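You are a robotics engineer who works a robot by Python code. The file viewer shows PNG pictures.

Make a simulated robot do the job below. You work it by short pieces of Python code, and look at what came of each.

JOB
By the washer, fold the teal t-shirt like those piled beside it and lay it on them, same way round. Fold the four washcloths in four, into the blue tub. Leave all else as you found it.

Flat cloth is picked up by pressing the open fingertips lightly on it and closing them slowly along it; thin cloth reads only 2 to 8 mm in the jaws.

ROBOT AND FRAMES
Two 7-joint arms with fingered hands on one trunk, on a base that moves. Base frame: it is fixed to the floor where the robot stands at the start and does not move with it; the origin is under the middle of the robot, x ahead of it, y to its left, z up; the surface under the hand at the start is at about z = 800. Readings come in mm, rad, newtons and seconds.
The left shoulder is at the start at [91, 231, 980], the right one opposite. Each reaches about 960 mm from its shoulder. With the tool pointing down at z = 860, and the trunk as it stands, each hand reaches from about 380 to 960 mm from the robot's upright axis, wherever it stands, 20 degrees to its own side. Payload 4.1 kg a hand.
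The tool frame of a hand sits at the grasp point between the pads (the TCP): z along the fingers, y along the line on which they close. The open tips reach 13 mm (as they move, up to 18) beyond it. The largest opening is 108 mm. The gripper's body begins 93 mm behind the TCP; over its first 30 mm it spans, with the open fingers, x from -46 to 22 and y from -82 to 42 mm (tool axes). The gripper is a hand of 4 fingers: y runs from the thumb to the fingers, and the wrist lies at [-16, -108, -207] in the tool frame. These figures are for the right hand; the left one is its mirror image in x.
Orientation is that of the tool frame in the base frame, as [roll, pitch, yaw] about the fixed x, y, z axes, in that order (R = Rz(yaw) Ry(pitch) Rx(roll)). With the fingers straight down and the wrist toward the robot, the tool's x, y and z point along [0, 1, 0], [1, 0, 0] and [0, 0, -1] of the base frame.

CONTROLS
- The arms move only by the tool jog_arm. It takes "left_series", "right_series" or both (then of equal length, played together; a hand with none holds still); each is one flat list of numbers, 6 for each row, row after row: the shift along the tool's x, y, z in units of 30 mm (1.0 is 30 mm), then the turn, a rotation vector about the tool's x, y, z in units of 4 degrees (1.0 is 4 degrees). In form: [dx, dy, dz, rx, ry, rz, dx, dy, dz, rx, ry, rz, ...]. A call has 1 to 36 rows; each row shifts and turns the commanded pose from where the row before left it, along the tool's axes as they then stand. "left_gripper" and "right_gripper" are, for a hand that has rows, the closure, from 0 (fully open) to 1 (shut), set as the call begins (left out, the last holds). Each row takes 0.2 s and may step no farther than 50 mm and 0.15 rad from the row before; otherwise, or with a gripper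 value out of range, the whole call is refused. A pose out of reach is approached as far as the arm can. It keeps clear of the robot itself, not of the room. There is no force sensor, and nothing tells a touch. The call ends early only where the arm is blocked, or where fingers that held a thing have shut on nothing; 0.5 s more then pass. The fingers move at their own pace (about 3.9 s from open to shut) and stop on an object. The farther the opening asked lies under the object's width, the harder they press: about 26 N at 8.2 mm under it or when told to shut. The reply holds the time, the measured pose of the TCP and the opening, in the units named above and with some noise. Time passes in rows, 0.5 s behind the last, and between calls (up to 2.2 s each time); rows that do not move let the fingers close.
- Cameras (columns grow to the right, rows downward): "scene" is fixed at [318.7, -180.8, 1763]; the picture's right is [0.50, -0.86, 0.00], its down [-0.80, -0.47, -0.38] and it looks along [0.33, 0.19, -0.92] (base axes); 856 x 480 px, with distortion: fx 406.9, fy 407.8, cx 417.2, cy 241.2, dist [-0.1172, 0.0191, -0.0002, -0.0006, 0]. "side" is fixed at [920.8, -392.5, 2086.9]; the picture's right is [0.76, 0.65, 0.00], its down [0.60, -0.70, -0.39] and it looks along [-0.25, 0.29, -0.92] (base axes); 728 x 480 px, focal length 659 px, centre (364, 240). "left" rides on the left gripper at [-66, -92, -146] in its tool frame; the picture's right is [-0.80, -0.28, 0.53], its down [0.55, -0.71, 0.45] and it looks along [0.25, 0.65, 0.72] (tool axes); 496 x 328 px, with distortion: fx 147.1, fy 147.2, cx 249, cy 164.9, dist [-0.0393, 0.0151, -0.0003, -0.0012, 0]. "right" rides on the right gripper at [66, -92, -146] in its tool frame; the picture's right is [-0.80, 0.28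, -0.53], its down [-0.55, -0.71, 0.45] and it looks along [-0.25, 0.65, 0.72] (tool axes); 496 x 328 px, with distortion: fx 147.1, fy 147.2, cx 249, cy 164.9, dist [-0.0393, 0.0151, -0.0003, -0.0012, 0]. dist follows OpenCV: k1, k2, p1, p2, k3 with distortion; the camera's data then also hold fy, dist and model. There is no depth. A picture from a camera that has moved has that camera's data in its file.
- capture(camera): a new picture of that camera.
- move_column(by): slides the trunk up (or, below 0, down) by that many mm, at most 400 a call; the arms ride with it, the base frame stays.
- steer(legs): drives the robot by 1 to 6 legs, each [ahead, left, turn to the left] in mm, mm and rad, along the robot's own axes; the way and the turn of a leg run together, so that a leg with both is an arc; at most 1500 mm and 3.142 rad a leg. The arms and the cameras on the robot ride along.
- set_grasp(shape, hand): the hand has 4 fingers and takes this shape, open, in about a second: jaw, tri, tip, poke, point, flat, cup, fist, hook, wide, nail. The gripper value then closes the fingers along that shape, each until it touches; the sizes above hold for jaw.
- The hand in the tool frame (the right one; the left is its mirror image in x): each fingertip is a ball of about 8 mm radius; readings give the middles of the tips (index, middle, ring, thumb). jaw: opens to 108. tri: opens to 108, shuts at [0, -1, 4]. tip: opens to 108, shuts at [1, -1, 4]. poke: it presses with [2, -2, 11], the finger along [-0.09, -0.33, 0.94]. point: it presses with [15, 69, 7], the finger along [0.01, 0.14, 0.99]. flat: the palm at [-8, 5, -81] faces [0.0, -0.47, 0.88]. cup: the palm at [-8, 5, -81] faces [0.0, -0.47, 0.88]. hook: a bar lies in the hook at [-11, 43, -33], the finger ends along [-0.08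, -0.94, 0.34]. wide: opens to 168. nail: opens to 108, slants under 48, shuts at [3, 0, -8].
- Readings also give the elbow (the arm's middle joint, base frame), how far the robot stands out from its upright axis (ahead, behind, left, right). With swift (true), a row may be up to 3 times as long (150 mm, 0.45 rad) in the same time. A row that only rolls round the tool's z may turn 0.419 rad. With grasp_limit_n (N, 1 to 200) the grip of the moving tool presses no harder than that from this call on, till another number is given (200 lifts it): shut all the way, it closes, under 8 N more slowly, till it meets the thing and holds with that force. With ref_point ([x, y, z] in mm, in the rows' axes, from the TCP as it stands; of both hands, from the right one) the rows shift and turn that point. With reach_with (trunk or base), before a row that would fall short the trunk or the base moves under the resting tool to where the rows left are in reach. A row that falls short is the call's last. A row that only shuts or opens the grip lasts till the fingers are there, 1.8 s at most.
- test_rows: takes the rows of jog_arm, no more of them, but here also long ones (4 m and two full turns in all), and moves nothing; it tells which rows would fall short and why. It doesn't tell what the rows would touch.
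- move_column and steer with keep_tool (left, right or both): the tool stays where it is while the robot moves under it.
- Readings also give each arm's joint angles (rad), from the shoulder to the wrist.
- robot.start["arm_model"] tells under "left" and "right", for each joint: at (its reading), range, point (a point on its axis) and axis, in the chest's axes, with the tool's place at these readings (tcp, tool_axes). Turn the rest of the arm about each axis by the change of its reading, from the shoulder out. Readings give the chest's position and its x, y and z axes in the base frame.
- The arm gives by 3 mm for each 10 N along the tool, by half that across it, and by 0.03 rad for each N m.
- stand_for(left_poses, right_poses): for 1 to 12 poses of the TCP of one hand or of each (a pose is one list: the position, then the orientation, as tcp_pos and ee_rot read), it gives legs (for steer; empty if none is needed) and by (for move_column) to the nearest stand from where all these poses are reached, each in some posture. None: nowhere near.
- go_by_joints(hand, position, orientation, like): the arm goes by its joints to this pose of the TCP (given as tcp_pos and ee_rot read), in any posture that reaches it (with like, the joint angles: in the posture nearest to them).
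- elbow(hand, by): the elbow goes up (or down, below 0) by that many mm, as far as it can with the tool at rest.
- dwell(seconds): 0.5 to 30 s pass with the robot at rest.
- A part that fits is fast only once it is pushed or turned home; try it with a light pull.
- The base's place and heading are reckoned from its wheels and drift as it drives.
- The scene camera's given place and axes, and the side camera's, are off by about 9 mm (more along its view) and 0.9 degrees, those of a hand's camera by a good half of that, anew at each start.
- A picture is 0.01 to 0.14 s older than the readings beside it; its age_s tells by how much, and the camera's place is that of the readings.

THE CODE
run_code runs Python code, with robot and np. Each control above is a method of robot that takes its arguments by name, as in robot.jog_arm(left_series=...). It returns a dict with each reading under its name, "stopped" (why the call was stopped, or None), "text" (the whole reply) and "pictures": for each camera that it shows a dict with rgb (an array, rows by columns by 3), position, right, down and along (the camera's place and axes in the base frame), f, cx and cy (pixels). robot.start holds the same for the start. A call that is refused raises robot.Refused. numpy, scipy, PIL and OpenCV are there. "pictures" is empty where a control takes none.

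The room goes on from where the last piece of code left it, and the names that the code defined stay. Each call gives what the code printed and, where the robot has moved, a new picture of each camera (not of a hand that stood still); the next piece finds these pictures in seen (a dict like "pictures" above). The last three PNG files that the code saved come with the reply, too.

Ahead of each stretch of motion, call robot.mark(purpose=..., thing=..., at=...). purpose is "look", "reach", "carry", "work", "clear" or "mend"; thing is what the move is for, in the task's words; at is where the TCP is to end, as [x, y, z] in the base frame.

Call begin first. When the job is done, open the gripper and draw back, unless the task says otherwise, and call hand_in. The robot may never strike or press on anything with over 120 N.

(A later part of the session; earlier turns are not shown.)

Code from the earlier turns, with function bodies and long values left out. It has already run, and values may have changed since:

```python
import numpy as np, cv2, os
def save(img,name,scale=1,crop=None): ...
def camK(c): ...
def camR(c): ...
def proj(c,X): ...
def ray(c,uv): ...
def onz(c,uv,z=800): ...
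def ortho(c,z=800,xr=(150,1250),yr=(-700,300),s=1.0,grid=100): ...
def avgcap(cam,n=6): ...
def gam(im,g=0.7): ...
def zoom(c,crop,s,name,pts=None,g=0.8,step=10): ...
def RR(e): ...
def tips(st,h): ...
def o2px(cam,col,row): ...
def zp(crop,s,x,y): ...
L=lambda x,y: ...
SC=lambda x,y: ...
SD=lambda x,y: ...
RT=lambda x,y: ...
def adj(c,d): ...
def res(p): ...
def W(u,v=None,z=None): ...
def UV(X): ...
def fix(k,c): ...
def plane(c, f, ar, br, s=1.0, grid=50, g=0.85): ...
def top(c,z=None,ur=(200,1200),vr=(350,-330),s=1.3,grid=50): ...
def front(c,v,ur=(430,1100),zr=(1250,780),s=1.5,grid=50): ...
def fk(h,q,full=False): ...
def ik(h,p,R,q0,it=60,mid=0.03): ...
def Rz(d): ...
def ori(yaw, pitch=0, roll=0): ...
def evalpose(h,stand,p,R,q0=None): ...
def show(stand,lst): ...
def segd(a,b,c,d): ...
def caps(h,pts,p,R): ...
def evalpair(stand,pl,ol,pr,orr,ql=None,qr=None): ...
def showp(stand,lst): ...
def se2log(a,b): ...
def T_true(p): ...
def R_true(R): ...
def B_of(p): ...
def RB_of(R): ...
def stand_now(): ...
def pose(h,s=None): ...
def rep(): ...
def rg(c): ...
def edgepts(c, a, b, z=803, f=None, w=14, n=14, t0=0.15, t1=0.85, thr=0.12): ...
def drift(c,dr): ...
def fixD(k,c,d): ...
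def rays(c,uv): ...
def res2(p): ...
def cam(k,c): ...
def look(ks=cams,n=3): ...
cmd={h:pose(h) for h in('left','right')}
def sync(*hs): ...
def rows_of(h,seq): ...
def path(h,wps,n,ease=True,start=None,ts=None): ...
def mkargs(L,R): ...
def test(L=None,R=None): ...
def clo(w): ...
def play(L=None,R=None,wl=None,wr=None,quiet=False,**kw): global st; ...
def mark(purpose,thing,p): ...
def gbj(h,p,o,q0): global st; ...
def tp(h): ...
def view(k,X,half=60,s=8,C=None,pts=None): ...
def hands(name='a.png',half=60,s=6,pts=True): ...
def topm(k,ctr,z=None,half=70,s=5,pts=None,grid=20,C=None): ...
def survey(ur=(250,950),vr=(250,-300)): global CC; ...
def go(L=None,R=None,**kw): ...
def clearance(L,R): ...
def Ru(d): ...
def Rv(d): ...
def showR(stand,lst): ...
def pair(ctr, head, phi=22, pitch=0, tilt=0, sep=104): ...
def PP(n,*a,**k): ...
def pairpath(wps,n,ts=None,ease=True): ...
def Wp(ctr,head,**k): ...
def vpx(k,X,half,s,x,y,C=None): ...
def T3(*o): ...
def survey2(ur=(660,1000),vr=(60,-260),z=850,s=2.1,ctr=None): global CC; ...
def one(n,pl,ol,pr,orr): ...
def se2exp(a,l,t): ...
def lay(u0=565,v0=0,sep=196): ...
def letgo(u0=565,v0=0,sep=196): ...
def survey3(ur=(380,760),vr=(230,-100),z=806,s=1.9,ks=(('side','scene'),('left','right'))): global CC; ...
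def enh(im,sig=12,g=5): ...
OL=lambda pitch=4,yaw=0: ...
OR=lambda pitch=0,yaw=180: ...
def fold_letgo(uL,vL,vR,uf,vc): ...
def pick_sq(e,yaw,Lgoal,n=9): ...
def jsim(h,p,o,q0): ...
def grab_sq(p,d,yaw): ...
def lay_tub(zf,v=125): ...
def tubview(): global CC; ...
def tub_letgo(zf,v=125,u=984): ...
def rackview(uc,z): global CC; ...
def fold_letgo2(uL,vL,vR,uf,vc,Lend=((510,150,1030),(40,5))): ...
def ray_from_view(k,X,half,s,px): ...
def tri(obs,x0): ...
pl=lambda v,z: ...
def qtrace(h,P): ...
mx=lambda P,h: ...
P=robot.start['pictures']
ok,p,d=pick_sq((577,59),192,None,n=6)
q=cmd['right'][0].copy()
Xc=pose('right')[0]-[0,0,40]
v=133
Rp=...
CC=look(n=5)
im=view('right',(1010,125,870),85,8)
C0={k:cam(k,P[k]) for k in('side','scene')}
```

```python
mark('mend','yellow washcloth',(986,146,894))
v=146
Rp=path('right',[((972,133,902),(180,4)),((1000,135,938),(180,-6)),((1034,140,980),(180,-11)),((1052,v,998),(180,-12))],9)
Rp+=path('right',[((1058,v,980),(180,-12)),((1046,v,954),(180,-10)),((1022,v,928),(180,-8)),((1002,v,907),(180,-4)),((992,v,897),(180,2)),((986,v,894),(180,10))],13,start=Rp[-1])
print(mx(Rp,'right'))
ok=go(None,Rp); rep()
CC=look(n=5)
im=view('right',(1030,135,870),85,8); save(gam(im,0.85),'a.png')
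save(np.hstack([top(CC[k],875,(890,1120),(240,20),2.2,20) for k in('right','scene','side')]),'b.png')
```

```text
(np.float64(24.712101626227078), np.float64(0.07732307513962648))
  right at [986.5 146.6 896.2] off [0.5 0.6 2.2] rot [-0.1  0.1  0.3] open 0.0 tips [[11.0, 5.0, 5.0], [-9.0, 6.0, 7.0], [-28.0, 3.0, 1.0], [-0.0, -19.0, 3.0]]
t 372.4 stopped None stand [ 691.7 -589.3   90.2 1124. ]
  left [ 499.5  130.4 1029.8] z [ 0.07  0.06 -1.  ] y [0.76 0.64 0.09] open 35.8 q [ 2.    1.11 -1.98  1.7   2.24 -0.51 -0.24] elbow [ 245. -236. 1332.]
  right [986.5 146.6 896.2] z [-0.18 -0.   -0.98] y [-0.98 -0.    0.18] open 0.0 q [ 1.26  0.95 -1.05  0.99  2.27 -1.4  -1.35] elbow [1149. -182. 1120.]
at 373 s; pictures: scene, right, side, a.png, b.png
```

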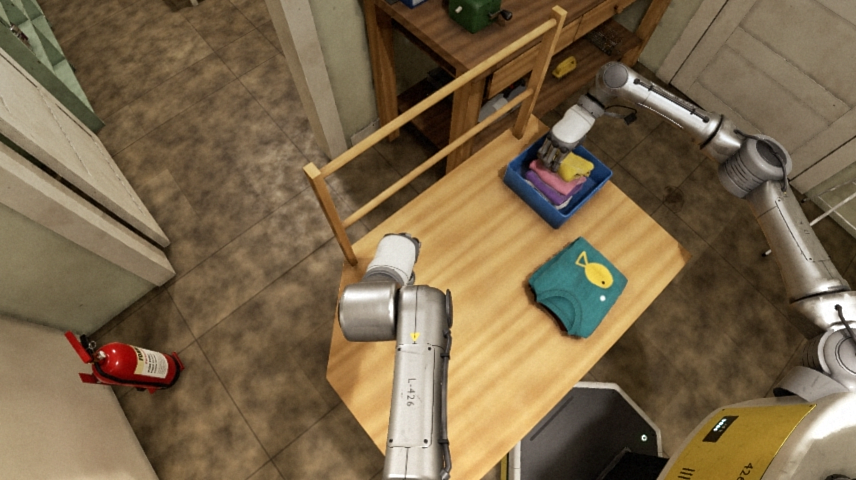

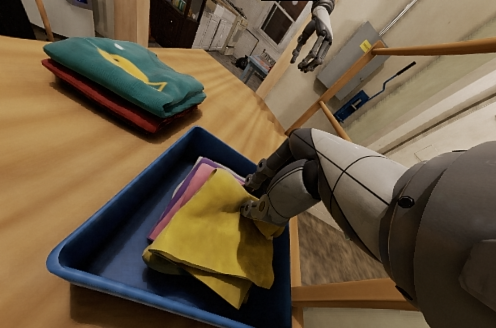

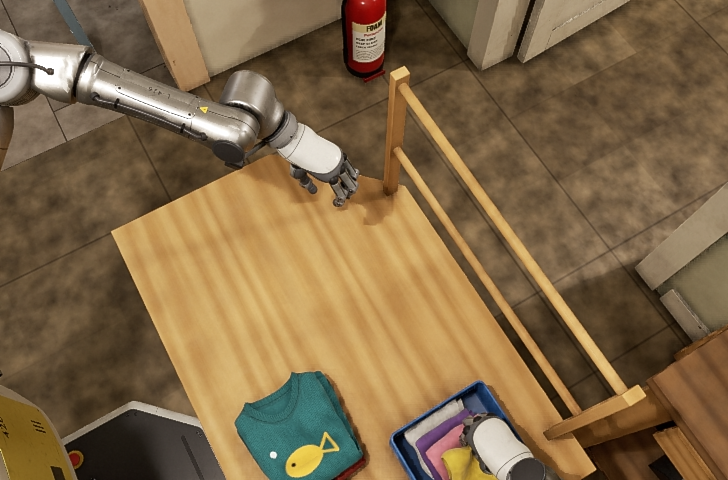

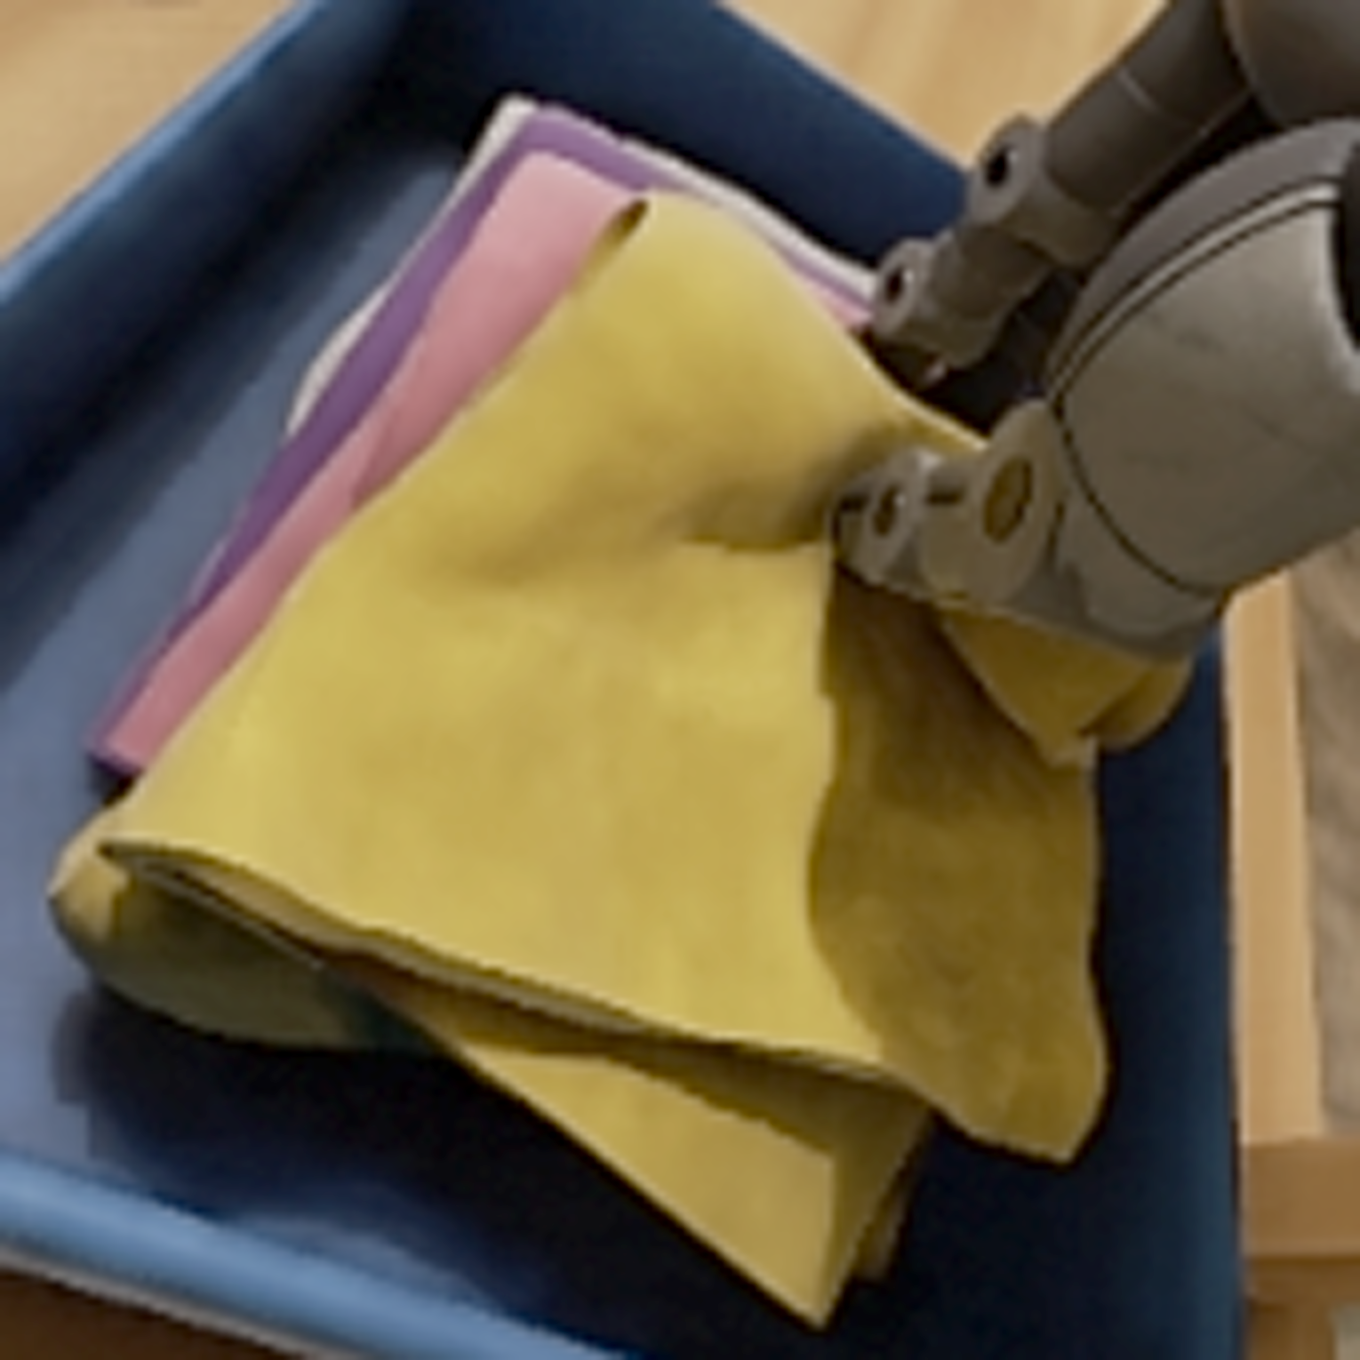

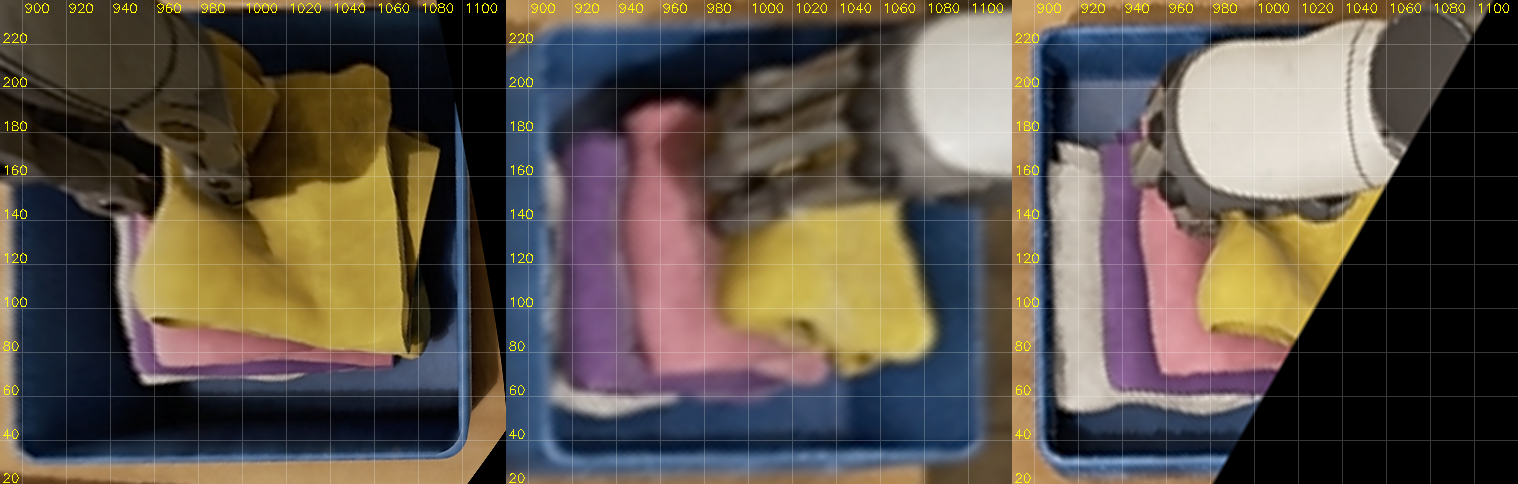

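```python
CC=look(n=8)
im=view('right',(1075,115,865),56,12); save(gam(im,0.6),'a.png')
save(np.hstack([view('scene',(1040,100,865),24,15),view('left',(1030,110,870),24,15)]),'b.png')
print(UV(CC['right']['position']))
```

```text
[1108.372   79.606 1028.363]
at 373 s; pictures: a.png, b.png
```

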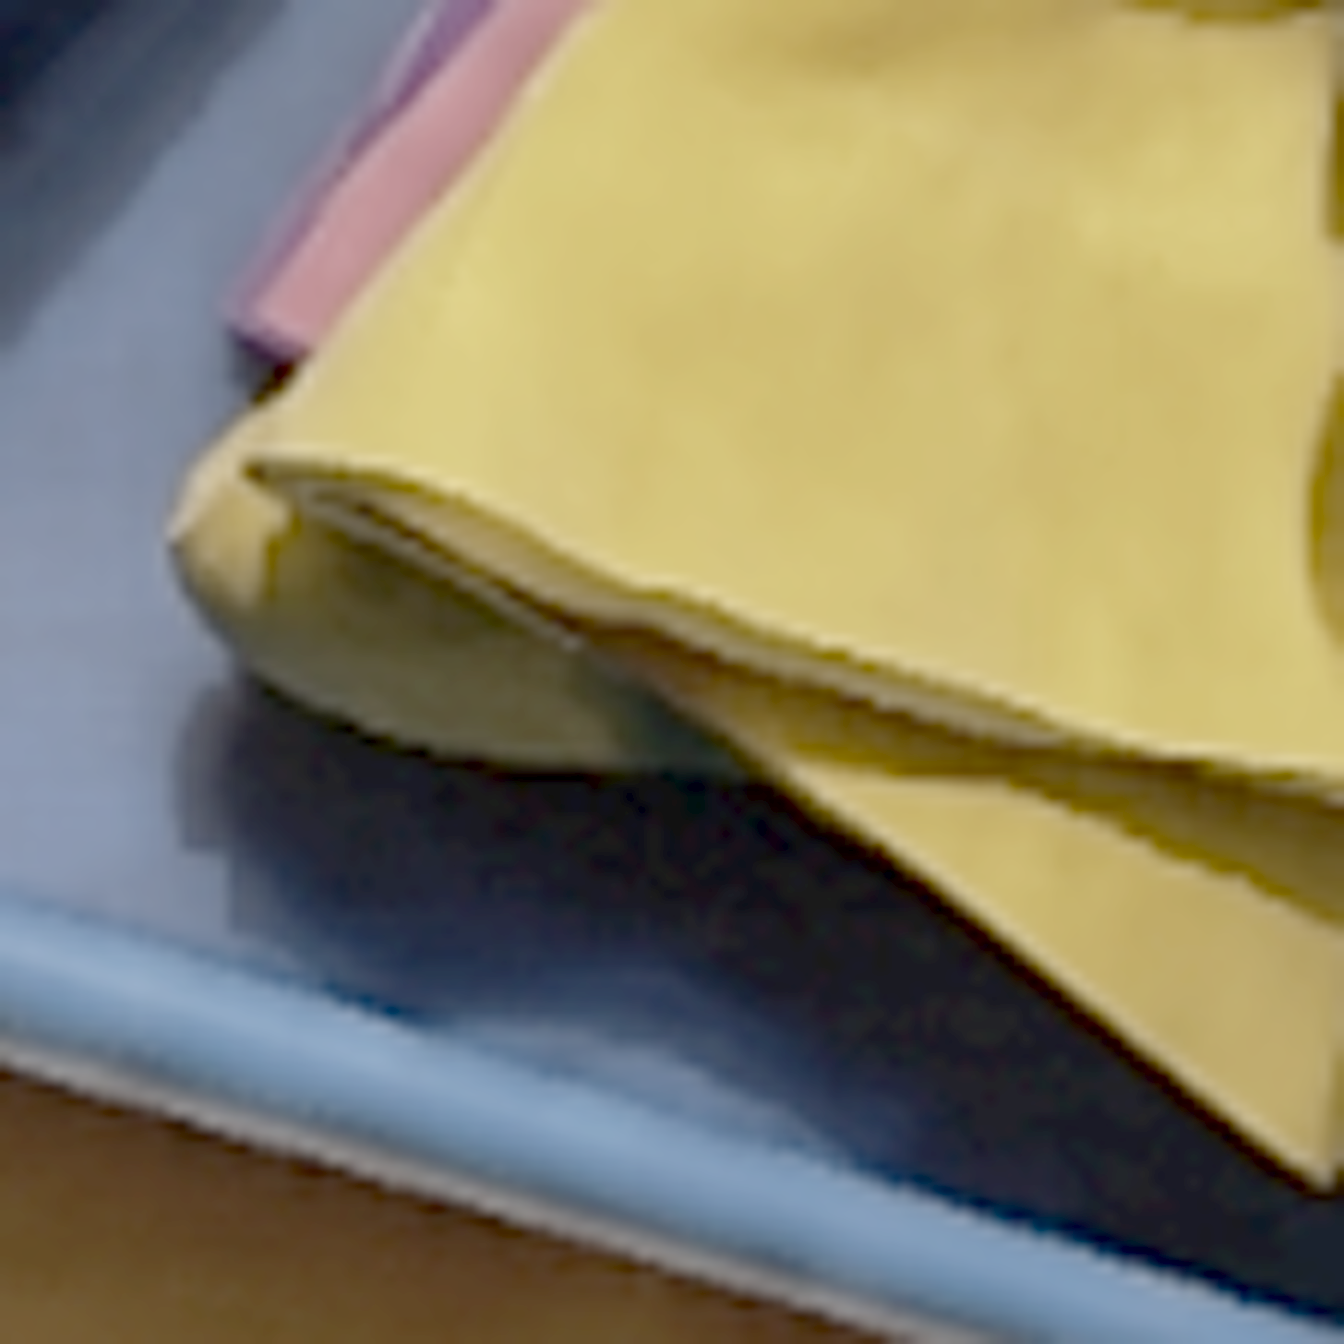

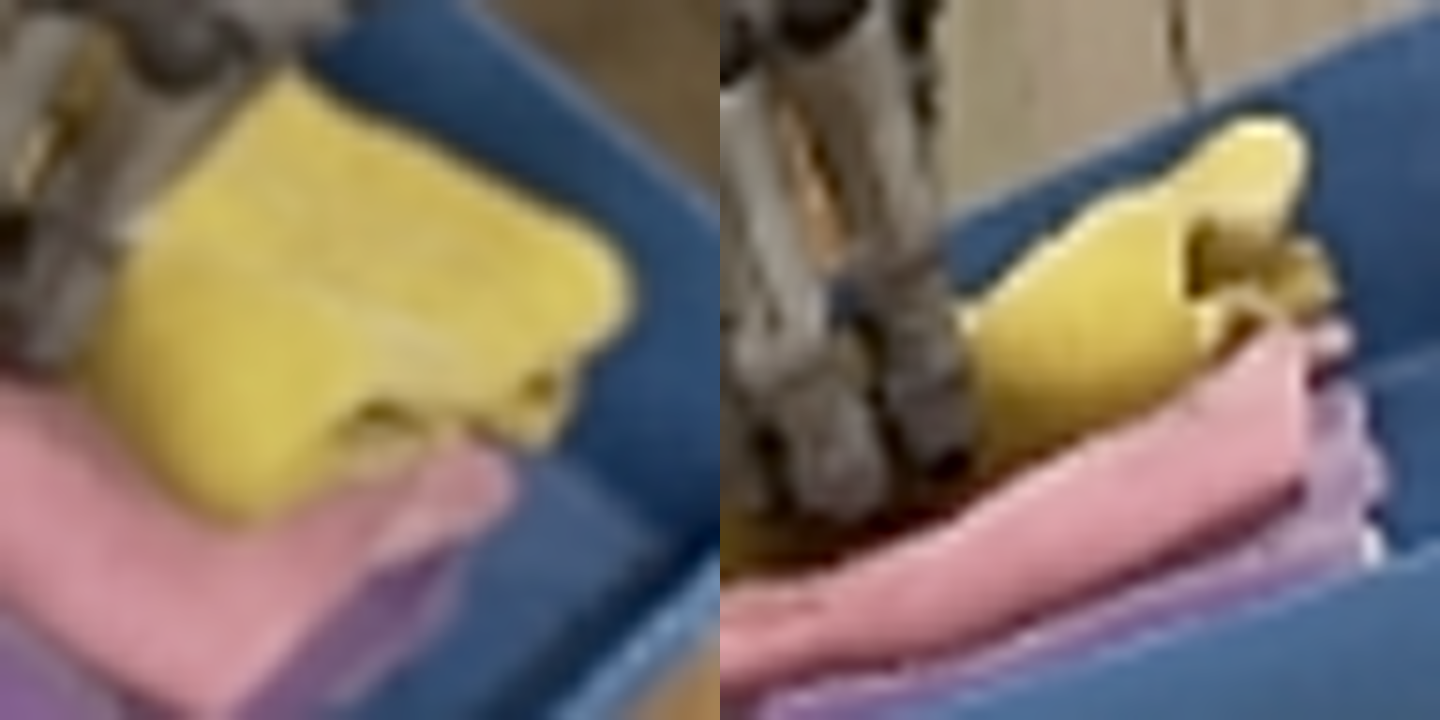

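```python
mark('mend','yellow washcloth',(950,143,898))
Rp=path('right',[((978,145,913),(180,6)),((961,144,911),(180,6)),((950,143,898),(180,10))],8)
ok=go(None,Rp); rep()
CC=look(n=5)
im=view('right',(1005,135,870),85,8); save(gam(im,0.85),'a.png')
save(np.hstack([top(CC[k],875,(890,1120),(240,20),2.2,20) for k in('right','scene','side')]),'b.png')
```

```text
right at [950.6 143.6 900.3] off [0.6 0.6 2.3] rot [-0.   0.   0.2] open 0.0 tips [[11.0, 5.0, 5.0], [-9.0, 6.0, 7.0], [-28.0, 3.0, 1.0], [-0.0, -19.0, 3.0]]
t 374.9 stopped None stand [ 691.7 -589.3   90.2 1124. ]
  left [ 499.6  130.3 1029.9] z [ 0.07  0.06 -1.  ] y [0.76 0.64 0.09] open 35.8 q [ 2.    1.11 -1.98  1.7   2.24 -0.51 -0.24] elbow [ 245. -236. 1332.]
  right [950.6 143.6 900.3] z [-0.17 -0.   -0.98] y [-0.98 -0.    0.17] open 0.0 q [ 1.27  0.95 -1.08  1.1   2.27 -1.31 -1.27] elbow [1148. -182. 1123.]
at 375 s; pictures: scene, right, side, a.png, b.png
```

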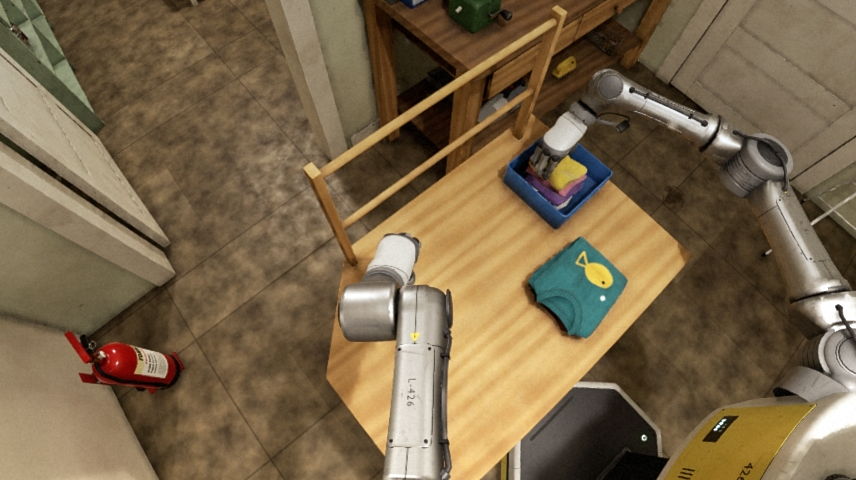

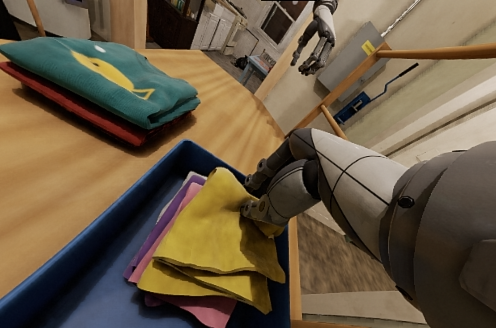

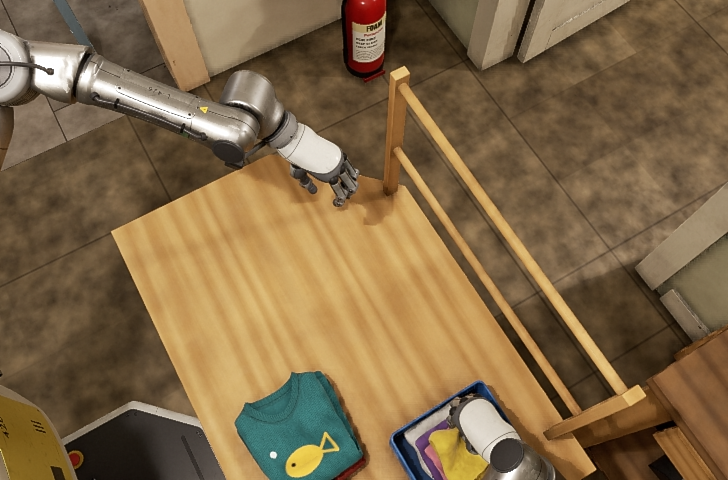

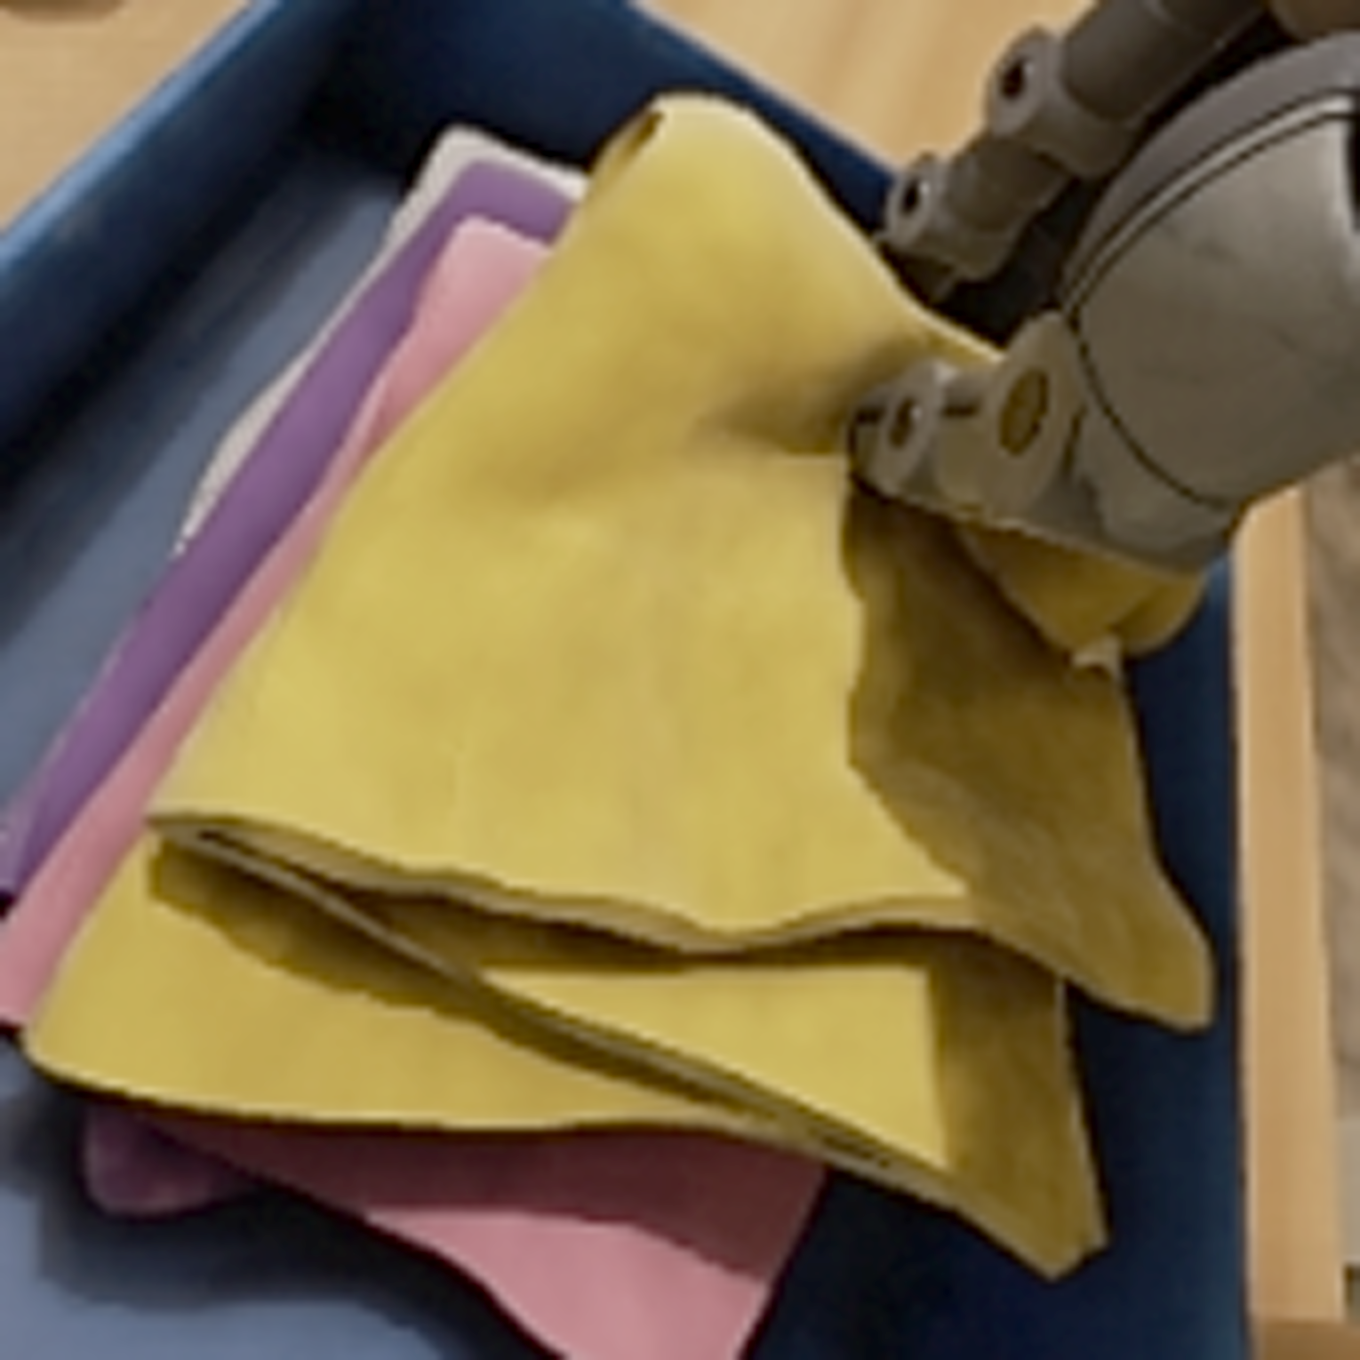

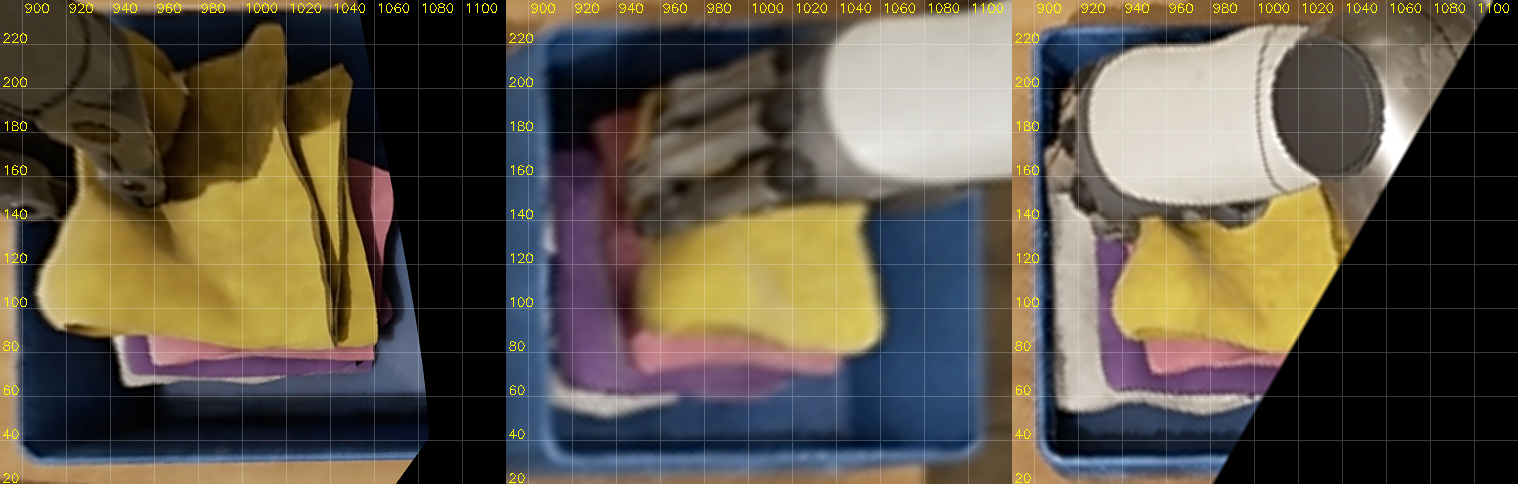

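```python
mark('clear','yellow washcloth',(965,110,1020))
u=950; v=143
Rp=path('right',[((u-2,v,899),(180,15)),((u-9,v,905),(180,21)),((u-10,v,945),(180,21)),((u+15,v-33,1020),(166,14))],11,ts=[0,.3,.5,.7,1],ease=False)
ok=go(None,Rp,wr=26); rep(); tubview()
save(np.hstack([top(CC[k],880,(890,1120),(240,20),2.2,20) for k in('right','scene','side')]),'b.png')
```

```text
right at [ 965.7  110.6 1021.4] off [0.7 0.6 1.4] rot [0.  0.1 0.2] open 25.6 tips [[9.0, 20.0, 5.0], [-10.0, 21.0, 4.0], [-28.0, 21.0, 0.0], [-1.0, -21.0, 4.0]]
t 377.9 stopped None stand [ 691.7 -589.3   90.2 1122.4]
  left [ 499.7  130.8 1029.4] z [ 0.07  0.05 -1.  ] y [0.76 0.64 0.09] open 35.8 q [ 2.    1.11 -1.97  1.69  2.24 -0.52 -0.24] elbow [ 245. -236. 1331.]
  right [ 965.7  110.6 1021.4] z [-0.24  0.06 -0.97] y [-0.94  0.23  0.24] open 25.6 q [ 1.33  1.23 -1.05  1.45  2.33 -1.13 -0.91] elbow [1215. -246. 1183.]
at 378 s; pictures: scene, right, side, a.png, b.png
```

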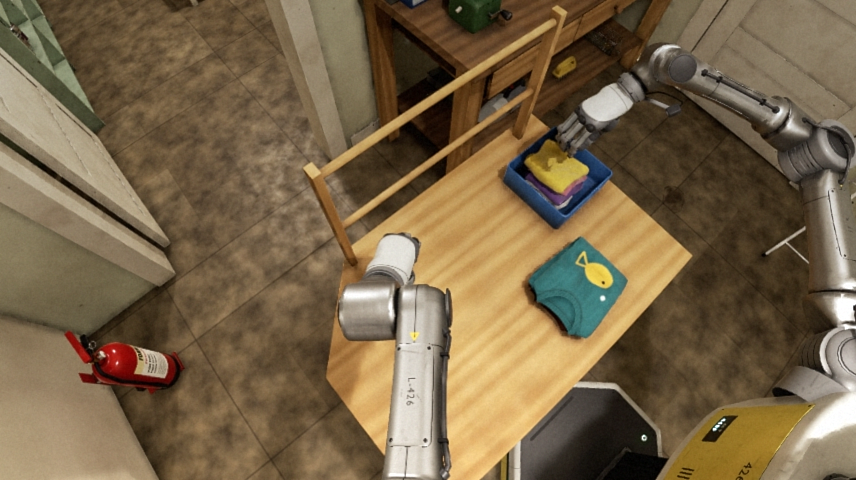

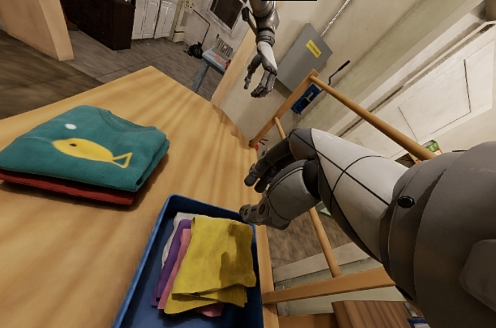

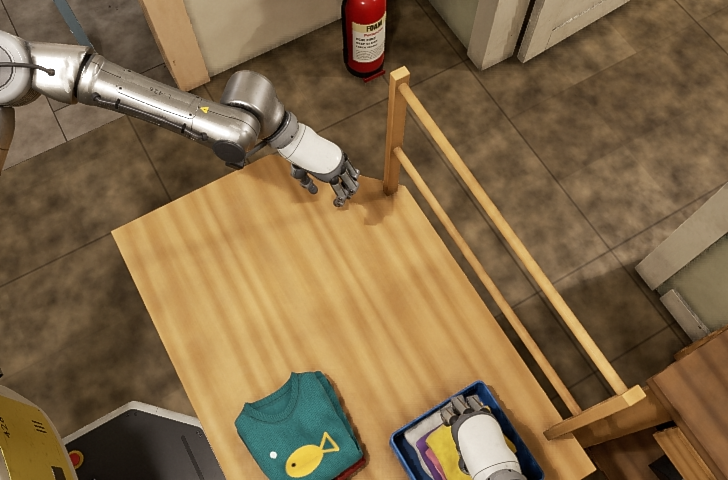

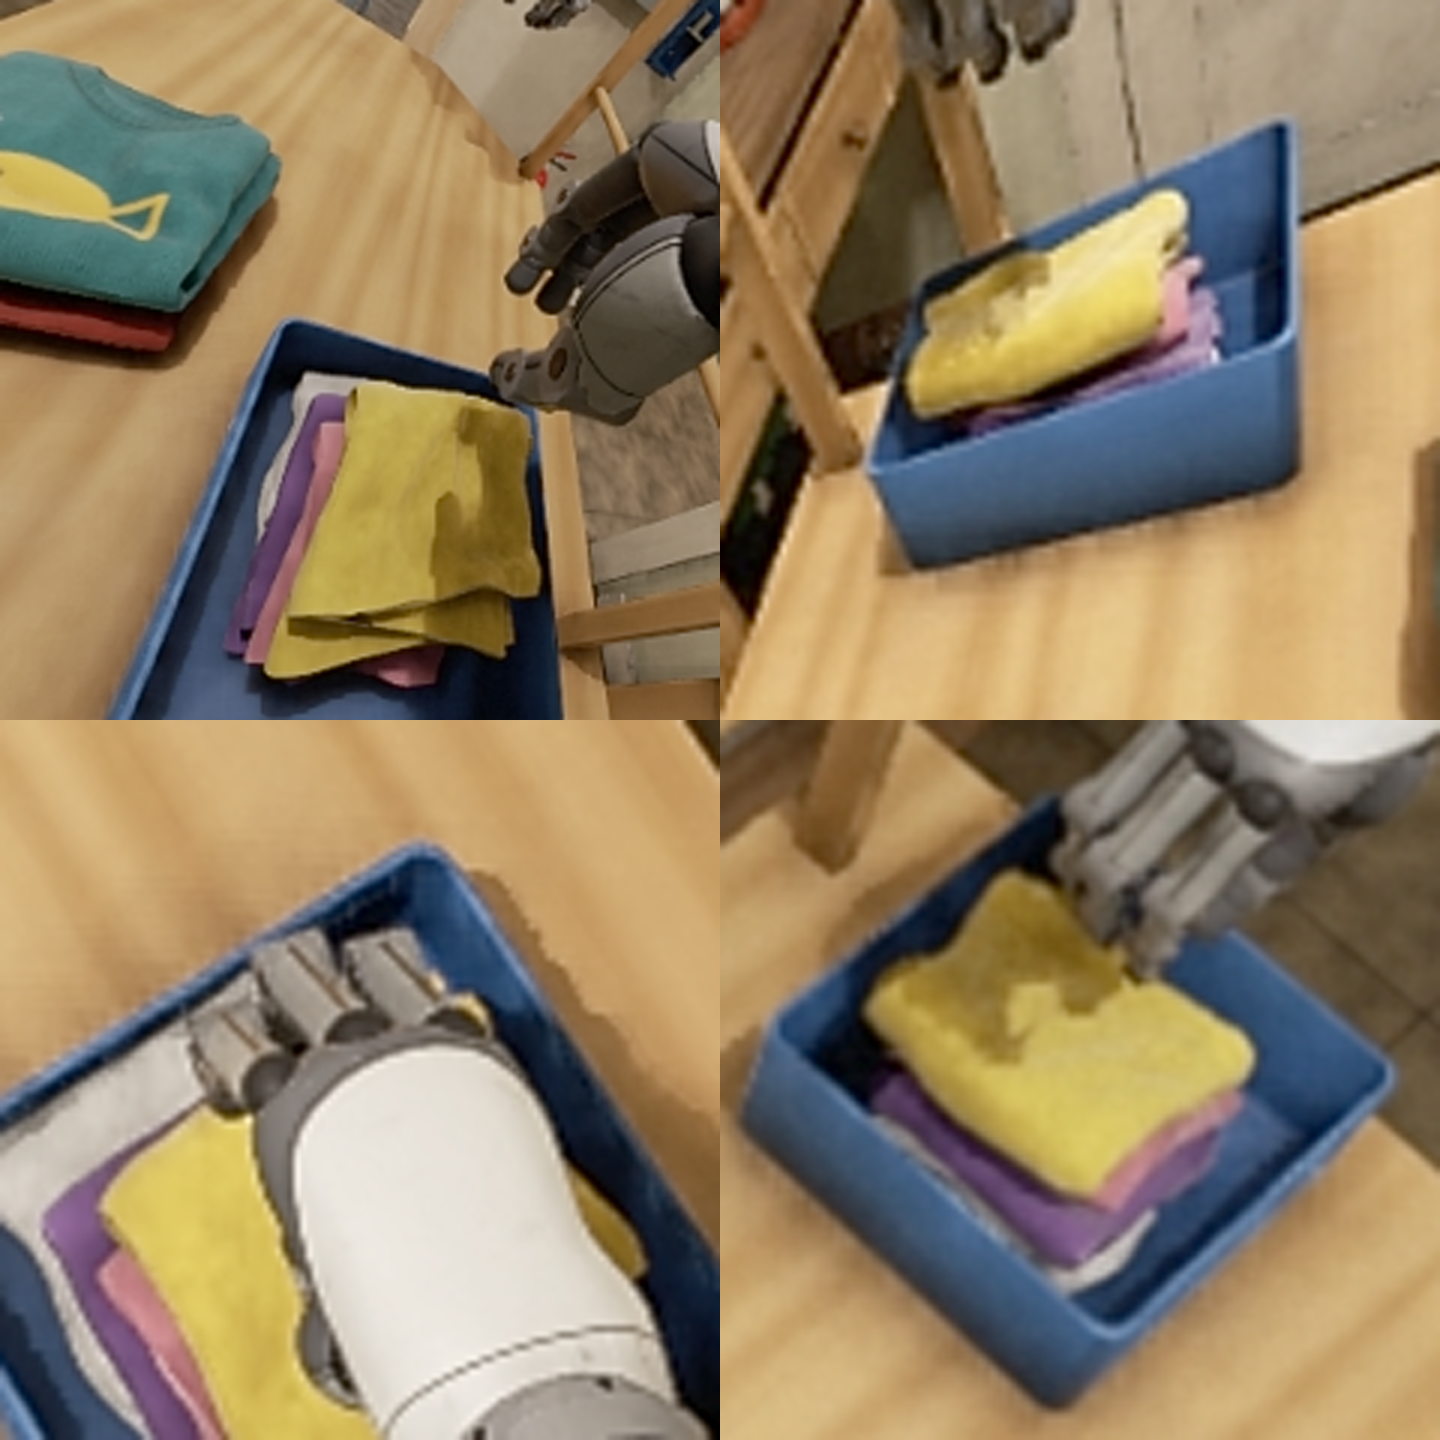

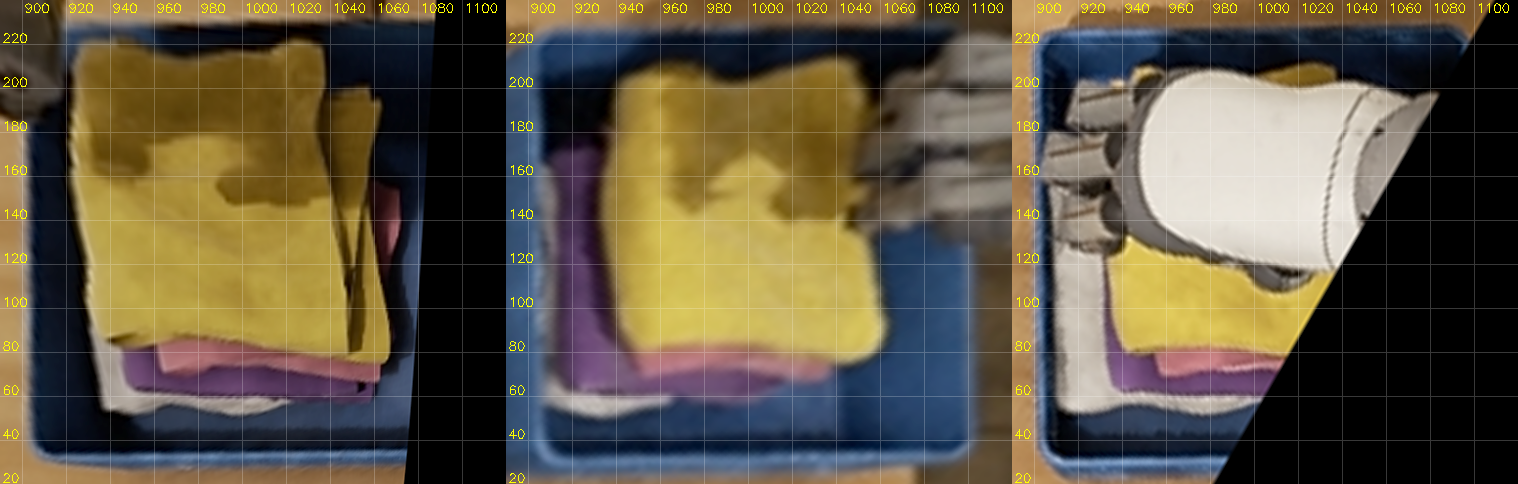

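```python
CC=look(n=6)
def pz(k,u_,v_,z_=880): return proj(CC[k],W(np.array([u_,v_,z_],float)))
print('far free top',tri([('right',pz('right',1033,220)),('scene',pz('scene',1046,212)),('side',pz('side',1035,211))],(1035,210,880)))
print('far closed',tri([('right',pz('right',932,220)),('scene',pz('scene',953,209)),('side',pz('side',950,209))],(945,210,880)))
print('near closed',tri([('right',pz('right',938,85)),('scene',pz('scene',953,81)),('side',pz('side',943,81))],(945,80,880)))
print('near free top',tri([('right',pz('right',1048,81)),('scene',pz('scene',1060,83))],(1050,80,880)))
print('rim near-left',tri([('right',pz('right',905,33)),('scene',pz('scene',908,33)),('side',pz('side',905,32))],(905,32,880)))
save(np.hstack([view('left',(990,135,875),40,9),view('right',(990,135,875),72,5)]),'a.png')
```

```text
far free top (array([1035.,  208.,  895.]), np.float64(0.3))
far closed (array([946., 205., 898.]), np.float64(2.1))
near closed (array([944.,  80., 893.]), np.float64(0.7))
near free top (array([1049.,   78.,  892.]), np.float64(0.8))
rim near-left (array([906.,  32., 882.]), np.float64(0.5))
at 378 s; pictures: a.png
```

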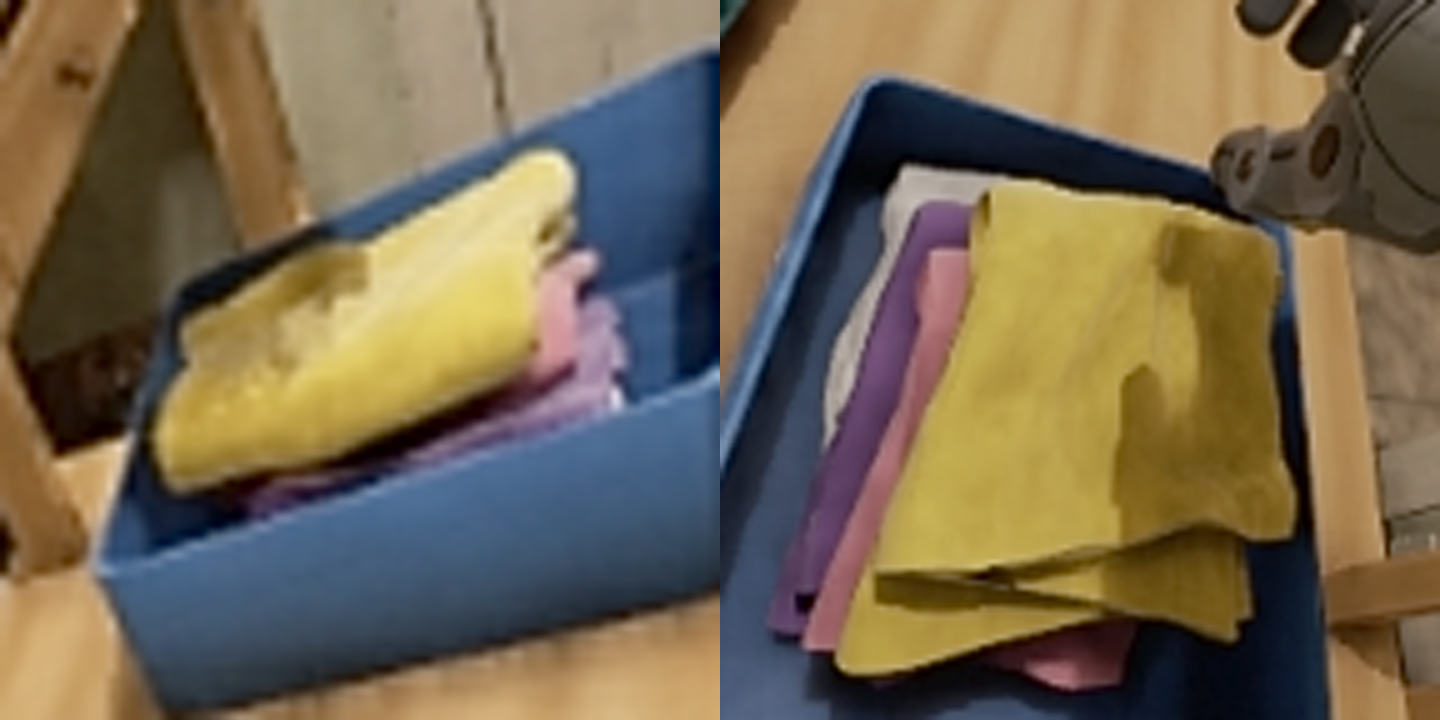

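```python
mark('work','washcloths in the blue tub',(1000,116,874))
Rp=path('right',[((996,116,945),(180,2)),((1000,116,905),(180,0)),((1000,116,874),(180,0))],11,ts=[0,.5,.72,1],ease=False)
print(mx(Rp,'right'))
ok=go(None,Rp,wr=60); rep(); print(np.round(tp('right')))
CC=look(n=4); save(np.hstack([view('left',(990,135,875),40,9),view('right',(990,135,870),90,4)]),'a.png')
```

```text
(np.float64(17.839003154446637), np.float64(0.0584514490146532))
  right at [999.4 116.1 877.8] off [-0.6  0.1  3.8] rot [-0.   0.2  0.4] open 58.9 tips [[8.0, 39.0, 4.0], [-10.0, 37.0, 4.0], [-28.0, 39.0, 0.0], [-4.0, -37.0, 3.0]]
t 380.6 stopped None stand [ 691.7 -589.3   90.2 1123.4]
  left [ 499.1  130.  1029.9] z [ 0.07  0.06 -1.  ] y [0.76 0.64 0.09] open 35.8 q [ 2.    1.11 -1.97  1.69  2.24 -0.52 -0.24] elbow [ 245. -236. 1331.]
  right [999.4 116.1 877.8] z [-0. -0. -1.] y [-1.   -0.01  0.  ] open 58.9 q [ 1.25  1.05 -1.14  1.26  2.15 -1.29 -1.21] elbow [1178. -205. 1130.]
[[ 961.  108.  874.]
 [ 963.  126.  874.]
 [ 960.  144.  878.]
 [1036.  120.  874.]]
at 381 s; pictures: scene, right, side, a.png
```

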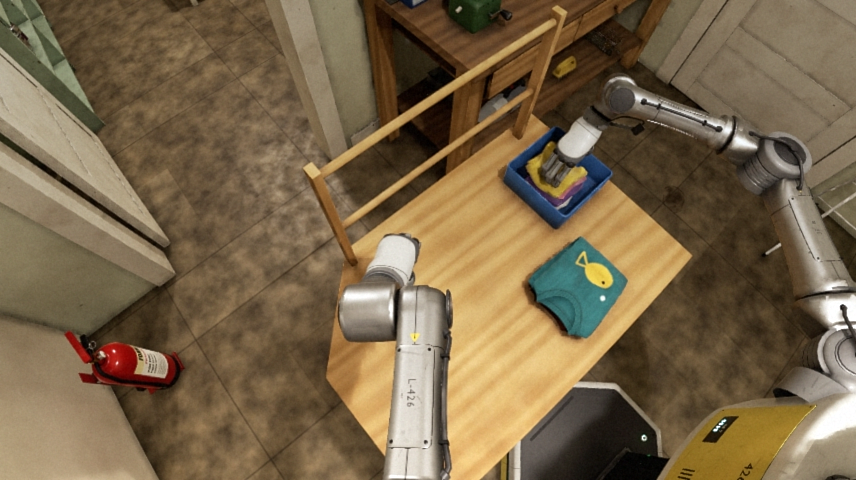

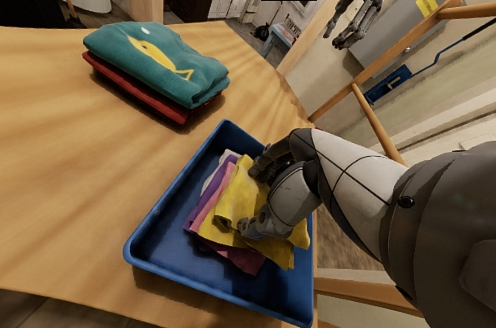

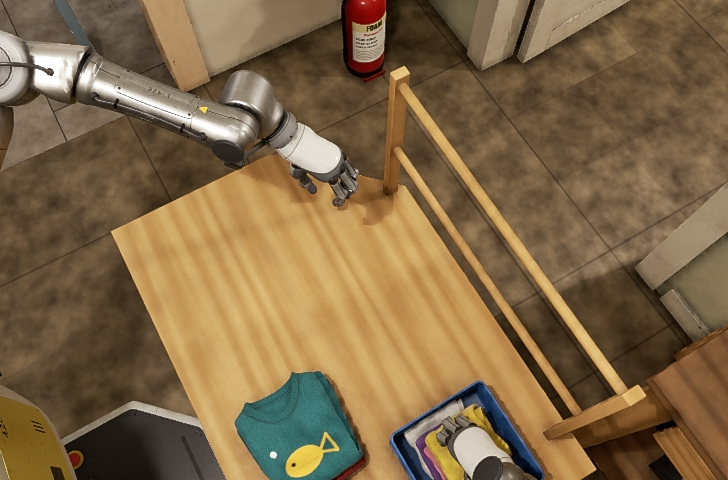

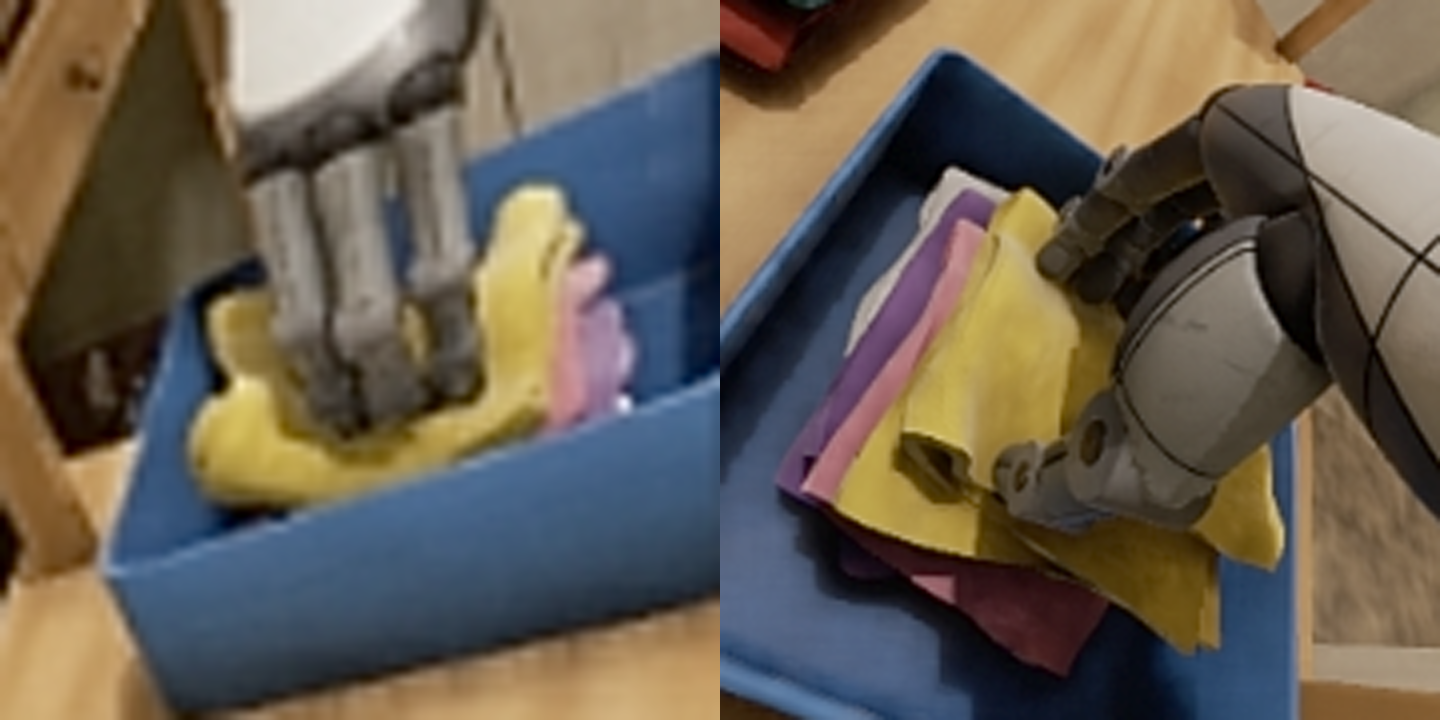

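```python
mark('clear','washcloths in the blue tub',(985,50,1070))
ok=go(None,path('right',[((1000,116,935),(180,0))],4,ease=False))
Rp=path('right',[((998,105,1000),(176,4)),((985,50,1070),(166,10))],10); Lp=path('left',[((490,60,1050),(45,5))],10)
ok=go(Lp,Rp,wl=108,wr=108); rep(); tubview()
save(np.hstack([top(CC[k],880,(890,1120),(240,20),2.2,20) for k in('right','scene','side')]),'b.png')
```

```text
right at [1000.7  116.1  936.9] off [0.7 0.1 1.9] rot [-0.1 -0.1  0.4] open 59.2 tips [[9.0, 37.0, 4.0], [-10.0, 38.0, 4.0], [-28.0, 38.0, 0.0], [-4.0, -37.0, 3.0]]
  left at [ 489.9   60.6 1049.2] off [-0.1  0.6 -0.8] rot [ 0.1 -0.3 -0.1] open 103.7 tips [[-8.0, 62.0, 3.0], [10.0, 61.0, 4.0], [28.0, 61.0, 0.0], [8.0, -62.0, 1.0]]
  right at [ 985.6   50.7 1070.6] off [0.6 0.7 0.6] rot [-0.1 -0.2  0.2] open 105.6 tips [[8.0, 59.0, 4.0], [-10.0, 62.0, 4.0], [-27.0, 62.0, -0.0], [-7.0, -62.0, 2.0]]
t 385.3 stopped None stand [ 691.7 -589.3   90.2 1123.8]
  left [ 489.9   60.6 1049.2] z [ 0.07  0.06 -1.  ] y [0.7  0.7  0.09] open 103.7 q [ 2.26  1.21 -2.26  2.    2.04 -0.35  0.09] elbow [ 229. -295. 1383.]
  right [ 985.6   50.7 1070.6] z [-0.16  0.04 -0.99] y [-0.96  0.23  0.17] open 105.6 q [ 1.4   1.4  -1.06  1.65  2.34 -1.16 -0.79] elbow [1242. -292. 1221.]
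at 385 s; pictures: scene, right, left, side, a.png, b.png
```

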